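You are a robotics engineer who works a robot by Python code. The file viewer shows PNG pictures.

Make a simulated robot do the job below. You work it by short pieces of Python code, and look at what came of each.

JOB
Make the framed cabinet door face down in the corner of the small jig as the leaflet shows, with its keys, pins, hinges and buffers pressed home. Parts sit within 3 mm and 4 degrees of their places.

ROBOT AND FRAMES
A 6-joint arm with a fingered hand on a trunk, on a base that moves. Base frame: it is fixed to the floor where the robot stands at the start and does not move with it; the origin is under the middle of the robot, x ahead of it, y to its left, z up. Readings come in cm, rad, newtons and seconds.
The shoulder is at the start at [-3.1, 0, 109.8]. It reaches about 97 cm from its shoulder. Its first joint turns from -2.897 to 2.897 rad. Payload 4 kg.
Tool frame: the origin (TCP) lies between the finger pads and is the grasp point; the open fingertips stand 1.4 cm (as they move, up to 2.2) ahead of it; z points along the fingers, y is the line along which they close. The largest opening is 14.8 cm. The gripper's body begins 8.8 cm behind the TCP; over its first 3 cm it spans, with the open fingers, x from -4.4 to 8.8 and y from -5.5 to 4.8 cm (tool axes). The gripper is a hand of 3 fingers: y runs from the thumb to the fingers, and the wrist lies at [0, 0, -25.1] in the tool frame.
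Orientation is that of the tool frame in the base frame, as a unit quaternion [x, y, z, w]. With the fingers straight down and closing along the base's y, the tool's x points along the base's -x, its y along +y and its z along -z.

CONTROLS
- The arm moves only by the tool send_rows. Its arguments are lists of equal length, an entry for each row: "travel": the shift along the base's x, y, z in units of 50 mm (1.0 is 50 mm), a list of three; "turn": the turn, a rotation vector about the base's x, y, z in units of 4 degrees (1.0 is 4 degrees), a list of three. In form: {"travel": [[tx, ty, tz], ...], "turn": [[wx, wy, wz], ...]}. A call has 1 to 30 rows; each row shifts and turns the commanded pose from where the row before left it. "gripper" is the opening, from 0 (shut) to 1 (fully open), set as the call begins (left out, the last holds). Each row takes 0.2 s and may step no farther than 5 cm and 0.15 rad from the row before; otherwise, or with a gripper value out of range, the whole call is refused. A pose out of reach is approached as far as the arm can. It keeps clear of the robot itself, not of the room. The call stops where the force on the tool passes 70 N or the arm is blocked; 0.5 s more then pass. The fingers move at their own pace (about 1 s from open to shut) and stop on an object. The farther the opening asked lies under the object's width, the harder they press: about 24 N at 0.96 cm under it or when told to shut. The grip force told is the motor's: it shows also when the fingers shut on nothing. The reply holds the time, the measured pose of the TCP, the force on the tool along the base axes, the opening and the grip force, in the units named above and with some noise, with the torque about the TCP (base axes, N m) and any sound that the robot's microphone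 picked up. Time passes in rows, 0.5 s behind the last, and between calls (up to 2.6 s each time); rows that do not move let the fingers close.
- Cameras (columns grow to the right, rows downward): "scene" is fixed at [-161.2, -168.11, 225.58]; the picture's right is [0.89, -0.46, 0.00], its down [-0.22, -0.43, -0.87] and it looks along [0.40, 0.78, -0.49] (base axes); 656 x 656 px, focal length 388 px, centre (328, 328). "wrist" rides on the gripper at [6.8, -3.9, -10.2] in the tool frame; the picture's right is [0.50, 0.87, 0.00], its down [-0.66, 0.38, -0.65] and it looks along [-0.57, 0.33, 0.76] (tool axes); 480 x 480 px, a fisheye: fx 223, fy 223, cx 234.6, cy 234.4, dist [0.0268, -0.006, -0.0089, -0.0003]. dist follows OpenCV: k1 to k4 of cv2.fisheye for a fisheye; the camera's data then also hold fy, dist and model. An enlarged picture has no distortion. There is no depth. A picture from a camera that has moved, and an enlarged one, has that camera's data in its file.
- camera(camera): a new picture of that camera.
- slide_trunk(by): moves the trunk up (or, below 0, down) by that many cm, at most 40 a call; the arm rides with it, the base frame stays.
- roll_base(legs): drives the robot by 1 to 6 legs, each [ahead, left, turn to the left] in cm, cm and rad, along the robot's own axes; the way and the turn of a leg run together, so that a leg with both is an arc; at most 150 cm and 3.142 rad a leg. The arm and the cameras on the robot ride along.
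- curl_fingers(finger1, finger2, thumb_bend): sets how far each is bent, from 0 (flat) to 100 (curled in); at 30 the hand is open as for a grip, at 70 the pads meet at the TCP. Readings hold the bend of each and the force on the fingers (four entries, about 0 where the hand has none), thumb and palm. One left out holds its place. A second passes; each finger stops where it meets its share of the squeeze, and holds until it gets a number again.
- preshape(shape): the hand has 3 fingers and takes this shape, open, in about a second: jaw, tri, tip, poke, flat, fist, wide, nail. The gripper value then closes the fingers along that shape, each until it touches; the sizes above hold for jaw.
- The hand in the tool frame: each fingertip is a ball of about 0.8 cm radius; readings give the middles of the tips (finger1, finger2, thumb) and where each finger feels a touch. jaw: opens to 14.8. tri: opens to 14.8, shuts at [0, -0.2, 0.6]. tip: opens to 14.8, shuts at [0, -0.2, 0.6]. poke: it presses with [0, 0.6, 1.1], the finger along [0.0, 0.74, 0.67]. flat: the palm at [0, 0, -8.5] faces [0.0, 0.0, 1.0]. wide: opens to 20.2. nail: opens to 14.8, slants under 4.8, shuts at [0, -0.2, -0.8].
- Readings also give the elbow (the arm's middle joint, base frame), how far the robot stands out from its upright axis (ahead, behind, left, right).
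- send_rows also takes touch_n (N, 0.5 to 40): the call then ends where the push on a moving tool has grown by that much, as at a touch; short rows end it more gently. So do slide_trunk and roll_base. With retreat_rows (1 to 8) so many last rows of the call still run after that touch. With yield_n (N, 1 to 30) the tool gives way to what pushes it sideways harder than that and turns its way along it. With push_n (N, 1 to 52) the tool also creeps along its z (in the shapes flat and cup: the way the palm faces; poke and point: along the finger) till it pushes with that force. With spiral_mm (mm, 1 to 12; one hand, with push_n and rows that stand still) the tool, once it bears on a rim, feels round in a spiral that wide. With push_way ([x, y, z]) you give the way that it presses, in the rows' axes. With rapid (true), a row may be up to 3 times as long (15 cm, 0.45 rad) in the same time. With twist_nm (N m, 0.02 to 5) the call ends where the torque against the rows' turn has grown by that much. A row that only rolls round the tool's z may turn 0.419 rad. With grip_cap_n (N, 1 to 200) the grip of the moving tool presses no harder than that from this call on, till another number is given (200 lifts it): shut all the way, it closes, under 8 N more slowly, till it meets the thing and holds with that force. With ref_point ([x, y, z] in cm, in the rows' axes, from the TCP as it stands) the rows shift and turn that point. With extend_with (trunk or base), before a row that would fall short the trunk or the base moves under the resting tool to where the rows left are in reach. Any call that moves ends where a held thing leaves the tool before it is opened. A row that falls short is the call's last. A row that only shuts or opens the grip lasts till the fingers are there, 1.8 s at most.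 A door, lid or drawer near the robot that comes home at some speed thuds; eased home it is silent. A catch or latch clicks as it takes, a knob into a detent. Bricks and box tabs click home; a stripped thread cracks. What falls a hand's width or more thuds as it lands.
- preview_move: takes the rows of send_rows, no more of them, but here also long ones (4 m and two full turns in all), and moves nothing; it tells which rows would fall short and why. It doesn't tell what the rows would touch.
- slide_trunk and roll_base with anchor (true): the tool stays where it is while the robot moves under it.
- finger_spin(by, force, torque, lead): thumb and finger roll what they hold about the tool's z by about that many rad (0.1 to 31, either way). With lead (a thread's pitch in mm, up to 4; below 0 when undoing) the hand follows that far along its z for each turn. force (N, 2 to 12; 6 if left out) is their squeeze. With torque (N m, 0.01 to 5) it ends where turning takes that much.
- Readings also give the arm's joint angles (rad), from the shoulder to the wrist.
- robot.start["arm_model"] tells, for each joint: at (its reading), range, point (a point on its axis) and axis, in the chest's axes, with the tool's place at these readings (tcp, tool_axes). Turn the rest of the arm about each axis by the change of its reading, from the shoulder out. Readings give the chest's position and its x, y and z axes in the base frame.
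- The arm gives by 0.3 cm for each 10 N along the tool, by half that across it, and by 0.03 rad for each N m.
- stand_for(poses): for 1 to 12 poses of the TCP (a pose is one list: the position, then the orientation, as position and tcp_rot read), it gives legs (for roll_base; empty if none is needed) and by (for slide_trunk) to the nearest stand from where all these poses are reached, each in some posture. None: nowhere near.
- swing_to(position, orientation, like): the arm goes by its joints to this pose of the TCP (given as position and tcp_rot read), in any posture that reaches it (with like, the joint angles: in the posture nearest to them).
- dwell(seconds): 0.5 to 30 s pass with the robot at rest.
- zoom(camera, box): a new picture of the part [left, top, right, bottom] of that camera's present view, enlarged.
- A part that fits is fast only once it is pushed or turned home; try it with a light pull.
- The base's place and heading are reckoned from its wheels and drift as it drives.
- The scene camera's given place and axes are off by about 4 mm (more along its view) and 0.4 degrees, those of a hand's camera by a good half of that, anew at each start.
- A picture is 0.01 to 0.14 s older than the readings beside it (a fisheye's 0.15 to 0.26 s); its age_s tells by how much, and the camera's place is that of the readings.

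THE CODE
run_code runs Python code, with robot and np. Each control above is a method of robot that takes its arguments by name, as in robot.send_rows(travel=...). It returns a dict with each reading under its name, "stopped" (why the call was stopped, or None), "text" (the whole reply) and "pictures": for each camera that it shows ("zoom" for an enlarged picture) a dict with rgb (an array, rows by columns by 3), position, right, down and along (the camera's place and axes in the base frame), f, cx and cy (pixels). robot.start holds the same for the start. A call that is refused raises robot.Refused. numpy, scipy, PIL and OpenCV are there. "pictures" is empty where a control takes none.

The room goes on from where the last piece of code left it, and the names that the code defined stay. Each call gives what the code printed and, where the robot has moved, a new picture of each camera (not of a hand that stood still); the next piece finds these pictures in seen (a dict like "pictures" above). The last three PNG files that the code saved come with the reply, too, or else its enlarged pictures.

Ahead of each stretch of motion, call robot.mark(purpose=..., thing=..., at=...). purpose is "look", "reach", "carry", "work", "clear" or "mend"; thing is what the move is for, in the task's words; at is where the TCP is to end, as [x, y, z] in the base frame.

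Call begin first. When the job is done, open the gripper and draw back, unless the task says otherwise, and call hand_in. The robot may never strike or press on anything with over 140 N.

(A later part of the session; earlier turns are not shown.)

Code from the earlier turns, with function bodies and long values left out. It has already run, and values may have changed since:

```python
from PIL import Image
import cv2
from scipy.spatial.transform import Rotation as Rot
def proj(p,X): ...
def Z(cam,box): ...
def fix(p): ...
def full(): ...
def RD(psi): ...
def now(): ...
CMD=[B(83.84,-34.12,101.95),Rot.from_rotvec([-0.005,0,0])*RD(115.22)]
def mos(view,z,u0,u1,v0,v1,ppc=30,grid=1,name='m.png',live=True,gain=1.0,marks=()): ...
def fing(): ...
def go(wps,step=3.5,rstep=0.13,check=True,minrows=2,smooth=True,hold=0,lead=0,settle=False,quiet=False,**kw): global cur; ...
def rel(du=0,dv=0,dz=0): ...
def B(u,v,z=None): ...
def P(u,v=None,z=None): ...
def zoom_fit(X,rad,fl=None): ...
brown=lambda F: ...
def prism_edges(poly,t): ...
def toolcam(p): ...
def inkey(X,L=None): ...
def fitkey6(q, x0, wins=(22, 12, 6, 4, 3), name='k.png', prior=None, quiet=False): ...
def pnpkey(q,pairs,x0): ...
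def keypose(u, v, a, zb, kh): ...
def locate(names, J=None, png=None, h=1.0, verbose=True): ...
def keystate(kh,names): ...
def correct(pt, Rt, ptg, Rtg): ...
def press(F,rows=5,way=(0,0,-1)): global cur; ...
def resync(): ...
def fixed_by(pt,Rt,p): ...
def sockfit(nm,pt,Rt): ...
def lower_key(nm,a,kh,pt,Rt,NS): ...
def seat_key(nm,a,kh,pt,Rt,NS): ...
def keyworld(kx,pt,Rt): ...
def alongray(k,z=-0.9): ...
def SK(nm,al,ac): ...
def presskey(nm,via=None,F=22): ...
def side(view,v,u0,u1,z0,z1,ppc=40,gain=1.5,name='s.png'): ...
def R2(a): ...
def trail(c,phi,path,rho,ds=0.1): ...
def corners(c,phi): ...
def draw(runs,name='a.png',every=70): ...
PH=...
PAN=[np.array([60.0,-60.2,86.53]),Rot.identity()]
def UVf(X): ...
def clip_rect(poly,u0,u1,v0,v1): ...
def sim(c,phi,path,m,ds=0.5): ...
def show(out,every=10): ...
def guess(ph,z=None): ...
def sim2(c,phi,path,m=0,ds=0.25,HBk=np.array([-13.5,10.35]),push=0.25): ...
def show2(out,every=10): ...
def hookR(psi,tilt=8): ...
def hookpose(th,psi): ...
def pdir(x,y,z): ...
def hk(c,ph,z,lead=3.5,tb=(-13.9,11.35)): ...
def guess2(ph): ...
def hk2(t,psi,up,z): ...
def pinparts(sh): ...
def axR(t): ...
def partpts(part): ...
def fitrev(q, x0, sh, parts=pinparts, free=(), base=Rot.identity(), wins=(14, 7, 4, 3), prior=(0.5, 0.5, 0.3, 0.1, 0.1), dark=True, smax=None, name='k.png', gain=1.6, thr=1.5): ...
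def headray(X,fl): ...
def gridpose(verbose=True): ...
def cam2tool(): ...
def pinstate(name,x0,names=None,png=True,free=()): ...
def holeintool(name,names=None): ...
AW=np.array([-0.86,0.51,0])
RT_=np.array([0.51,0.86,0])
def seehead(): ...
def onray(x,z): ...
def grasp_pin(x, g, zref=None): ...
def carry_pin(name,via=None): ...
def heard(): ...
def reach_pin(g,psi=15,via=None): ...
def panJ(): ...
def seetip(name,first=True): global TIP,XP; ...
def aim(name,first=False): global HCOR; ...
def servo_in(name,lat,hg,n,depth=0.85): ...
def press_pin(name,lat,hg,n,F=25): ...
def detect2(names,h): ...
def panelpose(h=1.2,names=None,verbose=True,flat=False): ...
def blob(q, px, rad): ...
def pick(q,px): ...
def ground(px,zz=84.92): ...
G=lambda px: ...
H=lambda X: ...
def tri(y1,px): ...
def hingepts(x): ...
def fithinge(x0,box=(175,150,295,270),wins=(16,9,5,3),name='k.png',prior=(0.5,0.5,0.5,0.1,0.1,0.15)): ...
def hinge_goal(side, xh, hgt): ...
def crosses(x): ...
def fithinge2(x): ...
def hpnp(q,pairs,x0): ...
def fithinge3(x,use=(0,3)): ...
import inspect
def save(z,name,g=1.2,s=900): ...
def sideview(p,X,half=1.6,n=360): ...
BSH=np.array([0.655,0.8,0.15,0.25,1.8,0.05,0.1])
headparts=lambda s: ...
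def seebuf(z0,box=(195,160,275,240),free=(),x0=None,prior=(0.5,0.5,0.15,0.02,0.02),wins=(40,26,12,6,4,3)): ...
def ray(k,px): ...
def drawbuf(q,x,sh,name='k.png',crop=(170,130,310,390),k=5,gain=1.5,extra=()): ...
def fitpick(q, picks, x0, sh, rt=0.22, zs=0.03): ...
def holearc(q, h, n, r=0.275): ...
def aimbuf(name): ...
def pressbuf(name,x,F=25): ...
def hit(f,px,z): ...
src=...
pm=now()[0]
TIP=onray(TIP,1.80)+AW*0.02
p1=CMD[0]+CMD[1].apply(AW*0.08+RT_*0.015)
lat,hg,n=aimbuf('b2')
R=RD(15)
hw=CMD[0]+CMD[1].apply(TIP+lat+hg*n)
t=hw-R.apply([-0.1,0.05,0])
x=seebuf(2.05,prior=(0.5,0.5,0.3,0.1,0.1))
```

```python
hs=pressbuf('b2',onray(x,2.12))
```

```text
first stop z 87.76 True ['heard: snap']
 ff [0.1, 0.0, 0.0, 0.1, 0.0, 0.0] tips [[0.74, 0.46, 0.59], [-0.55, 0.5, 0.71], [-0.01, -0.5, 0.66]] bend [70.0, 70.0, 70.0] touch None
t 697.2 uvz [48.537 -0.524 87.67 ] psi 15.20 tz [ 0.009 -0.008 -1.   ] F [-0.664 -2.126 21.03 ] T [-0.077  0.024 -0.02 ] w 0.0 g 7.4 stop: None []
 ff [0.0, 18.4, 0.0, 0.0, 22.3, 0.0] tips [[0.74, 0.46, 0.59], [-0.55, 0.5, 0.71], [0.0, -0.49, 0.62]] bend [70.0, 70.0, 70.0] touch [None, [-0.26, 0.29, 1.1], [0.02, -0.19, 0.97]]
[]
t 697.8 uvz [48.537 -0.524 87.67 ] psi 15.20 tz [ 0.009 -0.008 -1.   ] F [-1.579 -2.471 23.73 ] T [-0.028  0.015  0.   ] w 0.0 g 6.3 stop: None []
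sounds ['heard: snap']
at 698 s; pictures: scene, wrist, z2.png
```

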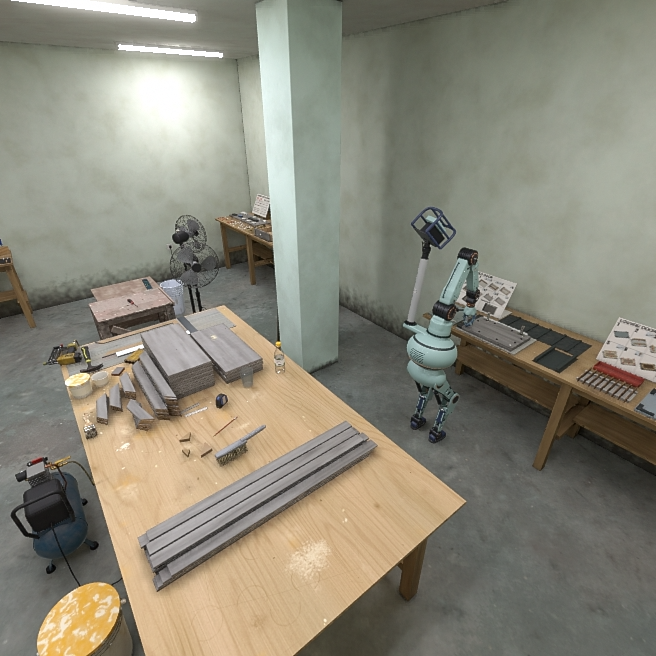

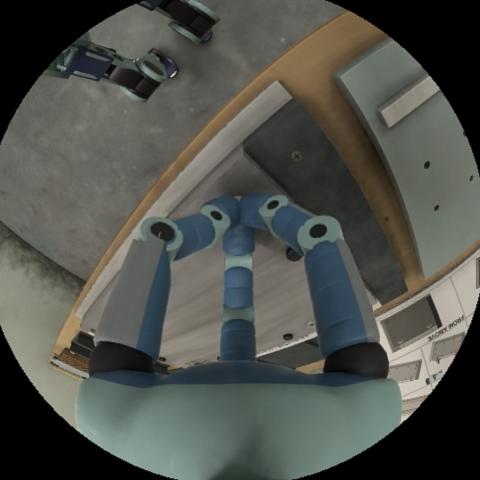

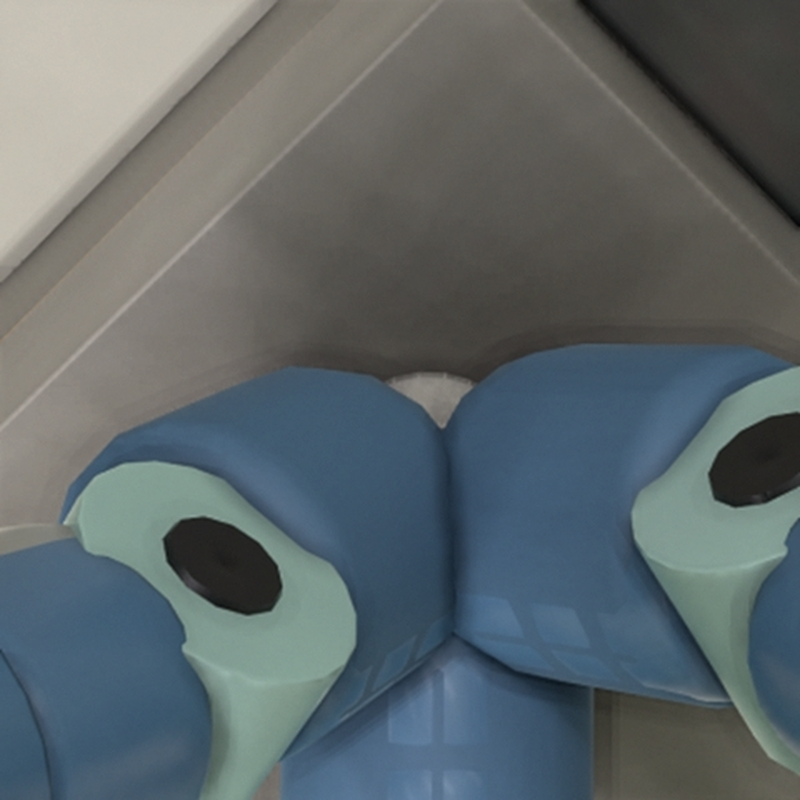

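```python
robot.mark(purpose='clear',thing='buffer',at=list(map(float,P(53,-17.5,115))))
go([(CMD[0]+[0,0,1.6],CMD[1])],step=0.8,quiet=True)
go([(CMD[0]+[0,0,5.0],CMD[1]),(P(50.0,-6,104),RD(35)),(P(53,-17.5,115),RD(60))],step=3.5,gripper=1.0,grip_cap_n=200,settle=True)
im=mos('V41',85.57,42,78,-43,8,ppc=28,gain=1.2,name='m.png')
```

```text
t 701.7 uvz [ 53.148 -17.316 114.92 ] psi 60.07 tz [ 0.007  0.002 -1.   ] F [ 0.198  0.086 -0.11 ] T [ 0.01  -0.002 -0.01 ] w 14.72 g 0.0 stop: None []
at 702 s; pictures: scene, wrist, m.png
```

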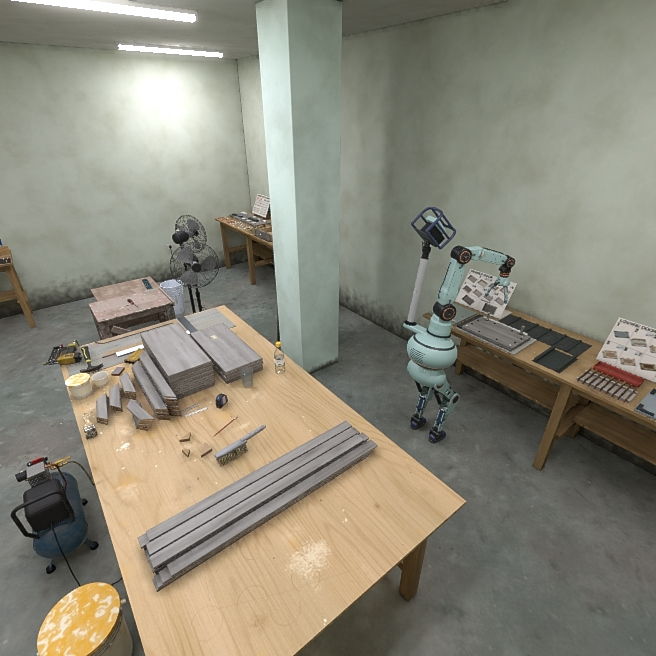

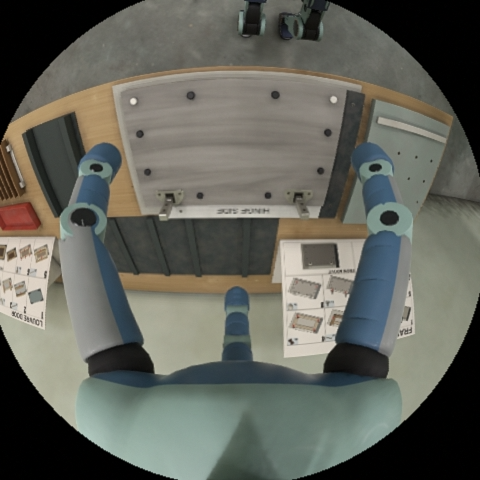

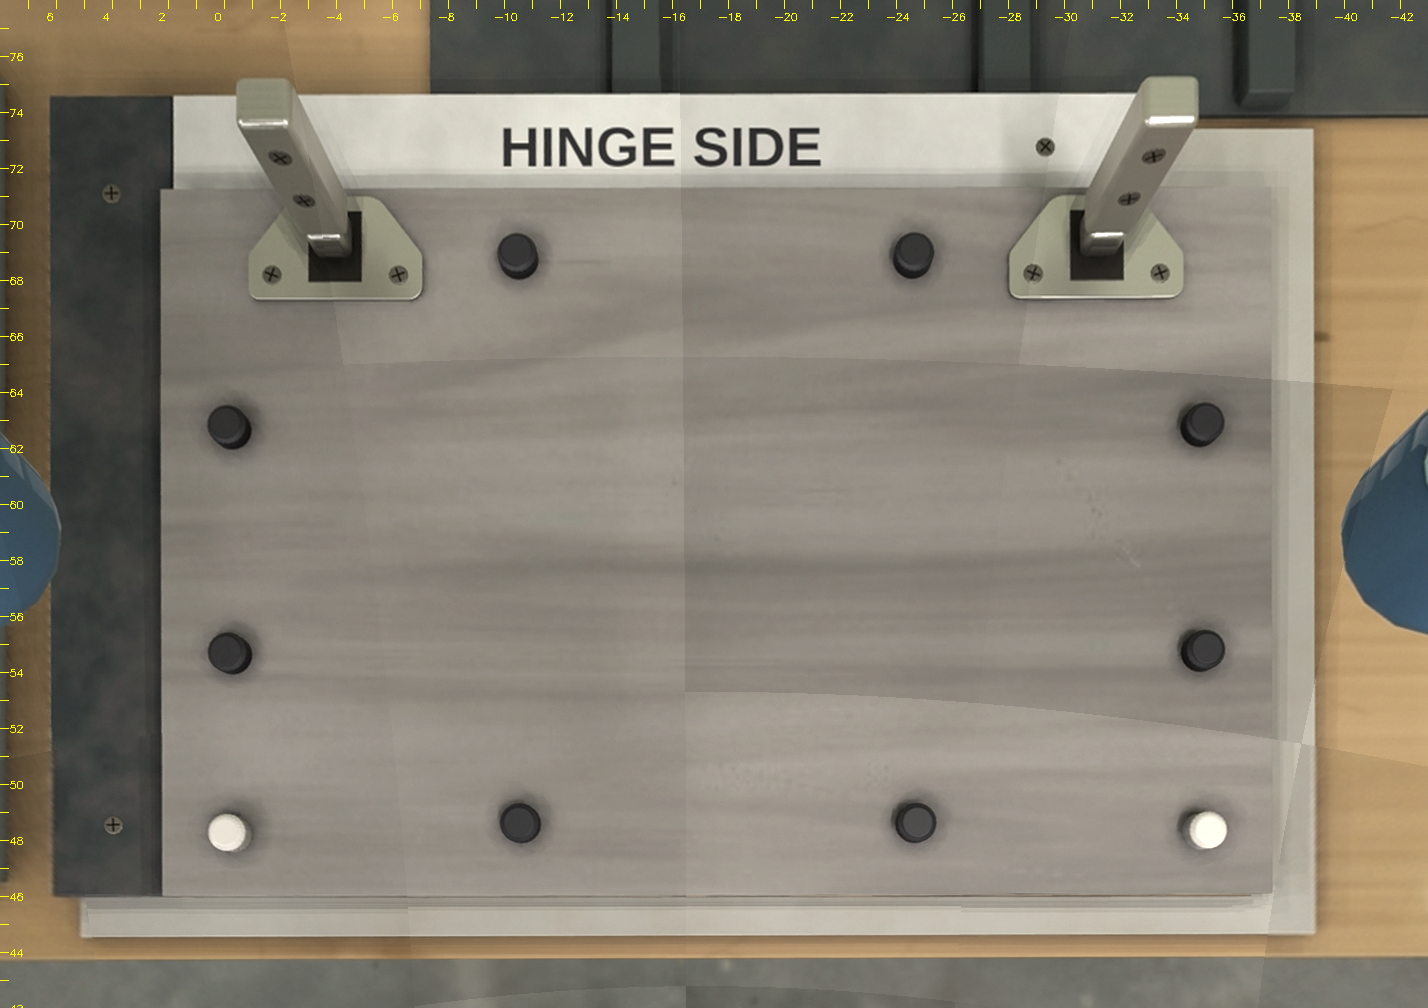

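```python
a=mos('V41',84.68,66,77,-40,7,ppc=30,gain=1.2,name=None)
b=mos('V41',84.68,43,54,-40,7,ppc=30,gain=1.2,name=None)
Image.fromarray(np.vstack([a,b])).save('m.png')
zl=Z('wrist',[270,225,410,365]); Image.fromarray(np.clip(zl['rgb'][::-1,::-1]*1.1,0,255).astype(np.uint8)).resize((1000,1000),Image.LANCZOS).save('z1.png')
zt=Z('wrist',[340,90,470,220]); zs=Z('scene',[430,240,656,466])
Image.fromarray(np.hstack([cv2.resize(zt['rgb'][::-1,::-1],(750,750),interpolation=cv2.INTER_CUBIC),cv2.resize(zs['rgb'],(750,750),interpolation=cv2.INTER_CUBIC)])).save('z2.png')
```

```text
at 702 s; pictures: m.png, z1.png, z2.png
```

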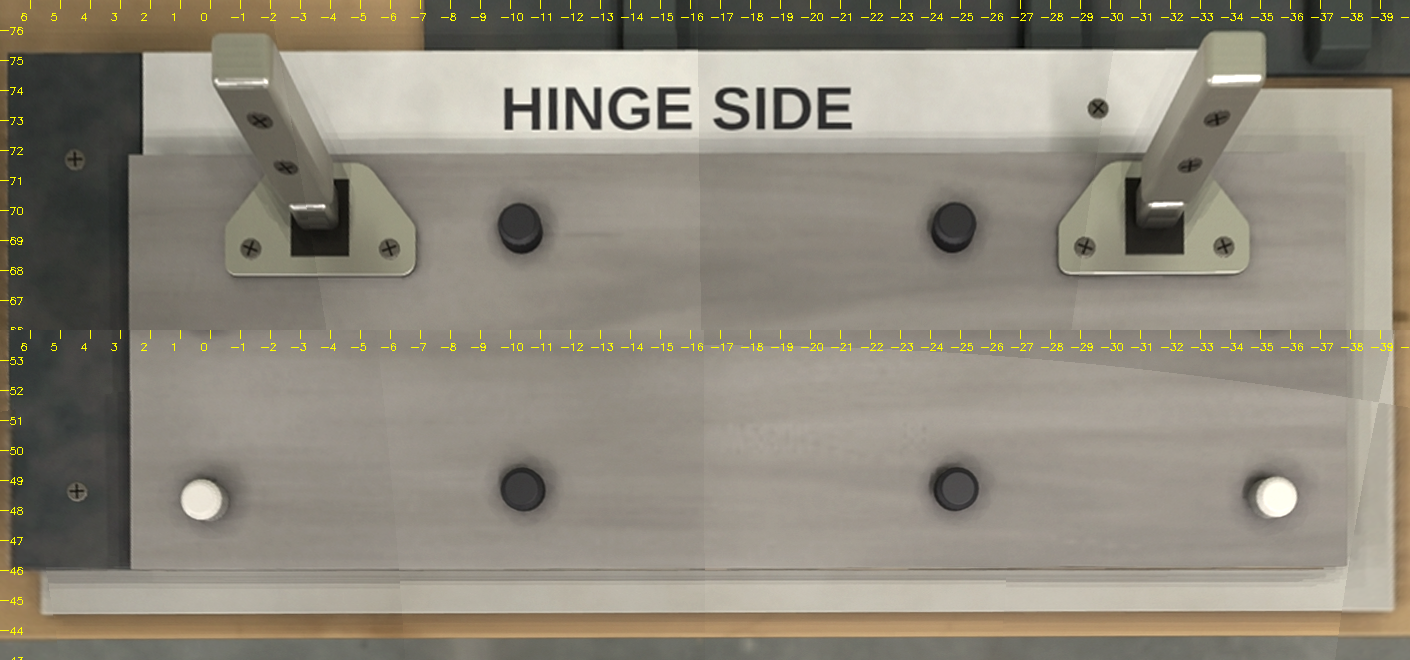

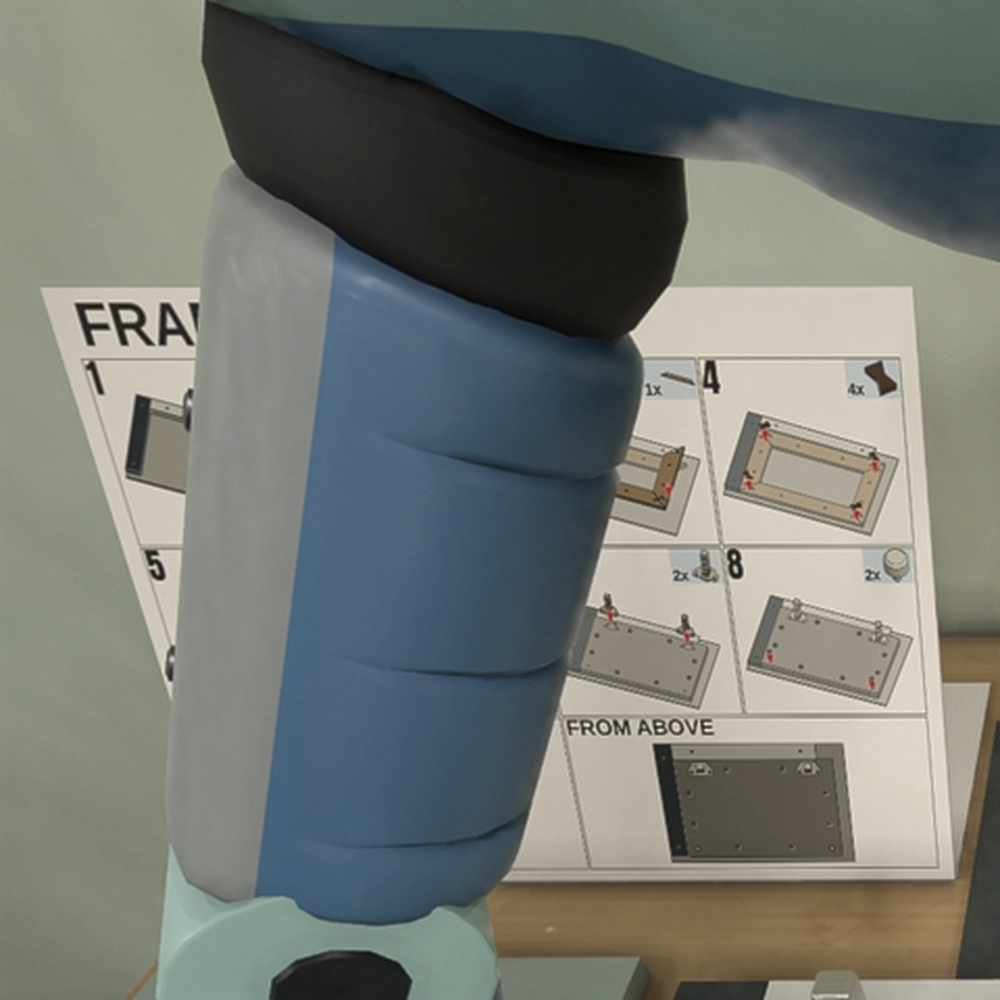

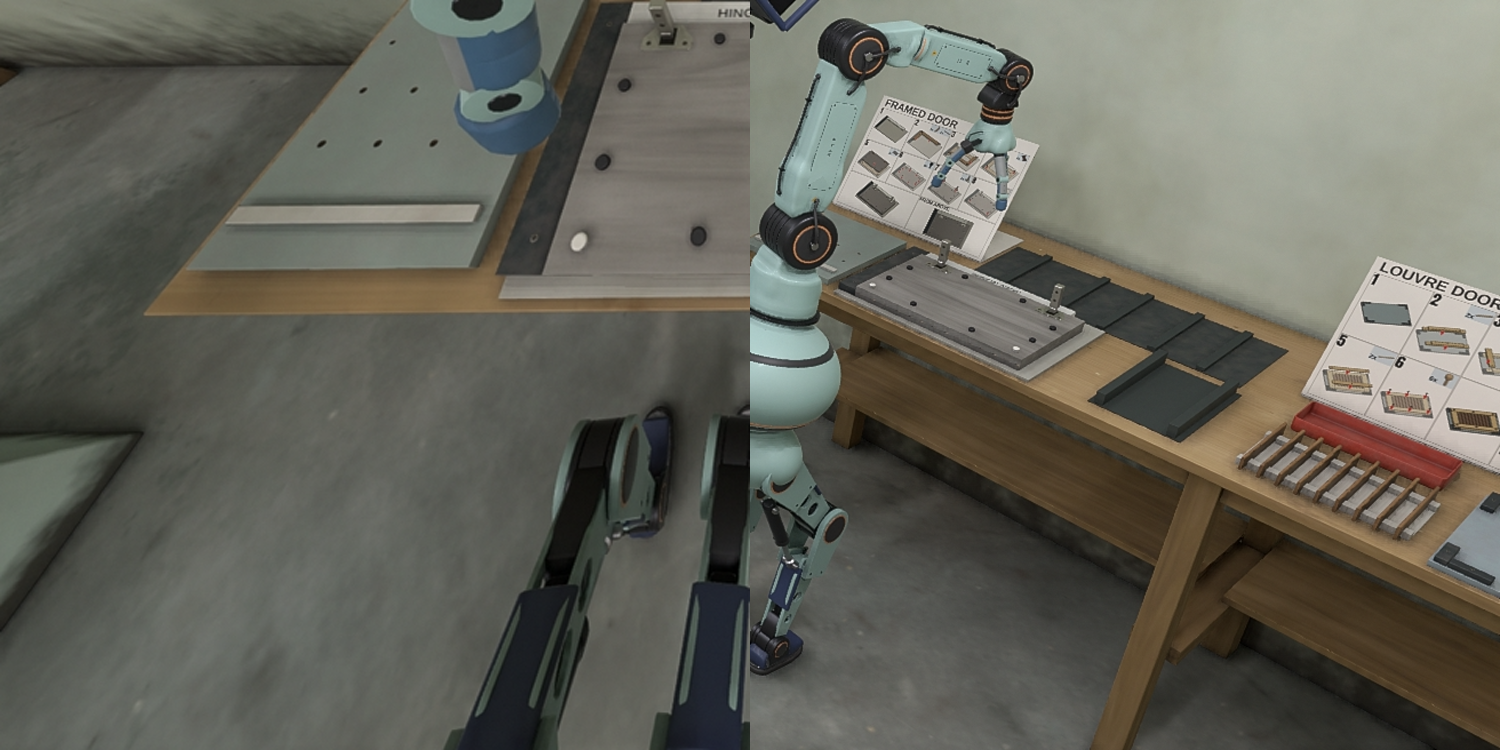

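```python
src=inspect.getsource(detect2) if False else src
src2=src.replace('>38','>60'); SKIP=set(); exec(src2,globals())
PAN[0]=np.array([58.68,-17.55,85.57]); PAN[1]=Rot.from_rotvec([0,0,-np.pi/2])
pn=['p%d'%i for i in range(1,9)]
d=panelpose(0.8,pn); d=panelpose(0.8,pn)
fl=full(); f=fix(fl); o=UVf(f['position']); ims=[]
def pan2w(x): return P(*(PAN[0]+PAN[1].apply(x)))
def flat(c,z,half=1.5,n=300):
    X=pan2w([c[0],c[1],z]); zz=zoom_fit(X,half*1.5,fl); s=(np.arange(n)-n/2+.5)/n*2*half
    G_=np.stack([c[0]+s[None,:]+0*s[:,None],c[1]-s[:,None]+0*s[None,:],np.full((n,n),z)],-1).reshape(-1,3)
    Wp=(PAN[0]+PAN[1].apply(G_)); Xw=np.array([P(0,0,0)])+Wp[:,:1]*B(1,0,0)+Wp[:,1:2]*B(0,1,0)+Wp[:,2:]*B(0,0,1)
    uv=proj(zz,Xw).reshape(n,n,2).astype(np.float32); im=np.clip(cv2.remap(zz['rgb'],uv[...,0],uv[...,1],cv2.INTER_CUBIC)*1.2,0,255).astype(np.uint8)
    cv2.drawMarker(im,(n//2,n//2),(0,255,0),cv2.MARKER_CROSS,16,1); return im
ims=[flat(PH['fR'],-0.9),flat((-19.78,12.58),0),flat((19.78,12.58),0),flat((-19.78,-12.58),0),flat((19.78,-12.58),0)]
ims2=[flat(PH['b1'],0.8),flat(PH['b2'],0.8),flat(PH['p3'],0.59),flat(PH['p7'],0.59),flat((-19.8,16.6),-0.9)]
Image.fromarray(np.vstack([np.hstack(ims),np.hstack(ims2)])).save('m.png')
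```

```text
panel on ['p6', 'p1', 'p2', 'p3', 'p4', 'p8', 'p7', 'p5'] centre [ 58.63 -17.59  85.64] [ 0.05 -0.02  0.16] res [0.001 0.    0.006 0.011 0.012 0.003 0.006 0.001]
panel on ['p6', 'p1', 'p2', 'p3', 'p4', 'p8', 'p7', 'p5'] centre [ 58.63 -17.59  85.63] [ 0.05 -0.03  0.18] res [0.002 0.005 0.006 0.006 0.009 0.002 0.006 0.003]
at 702 s; pictures: m.png
```

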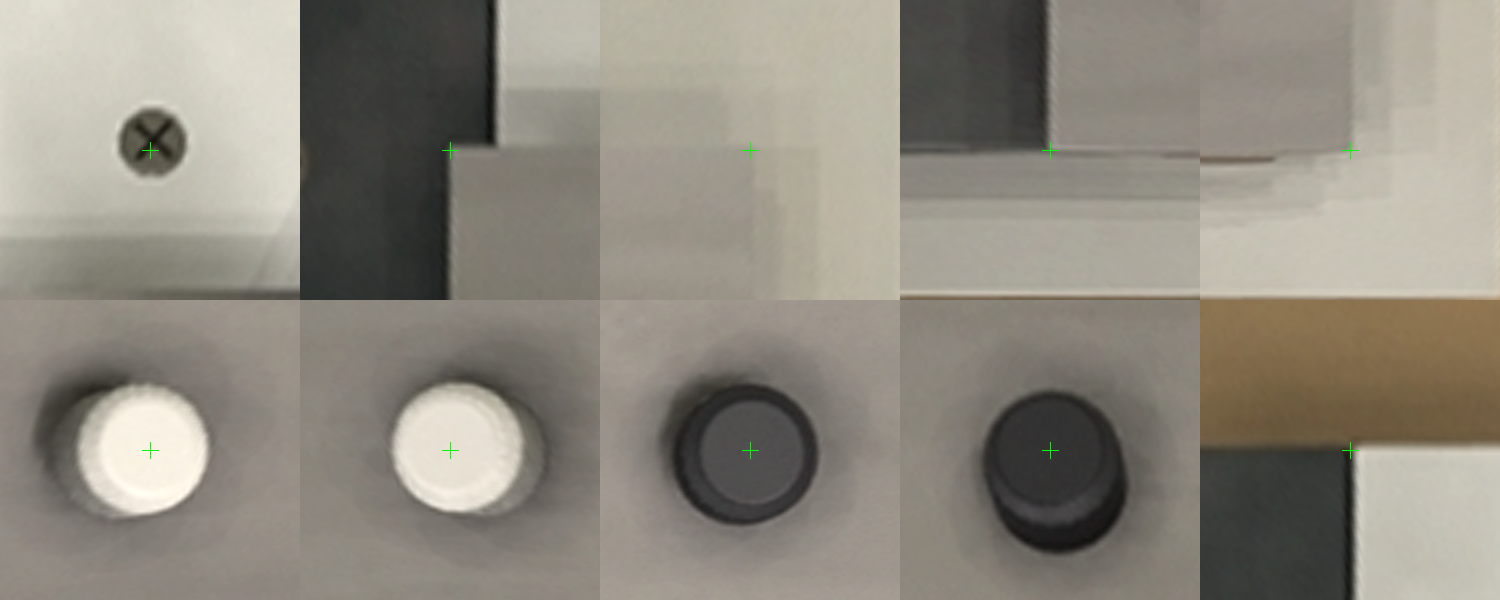

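Request:
hand_in()

```text
Handed in.
```

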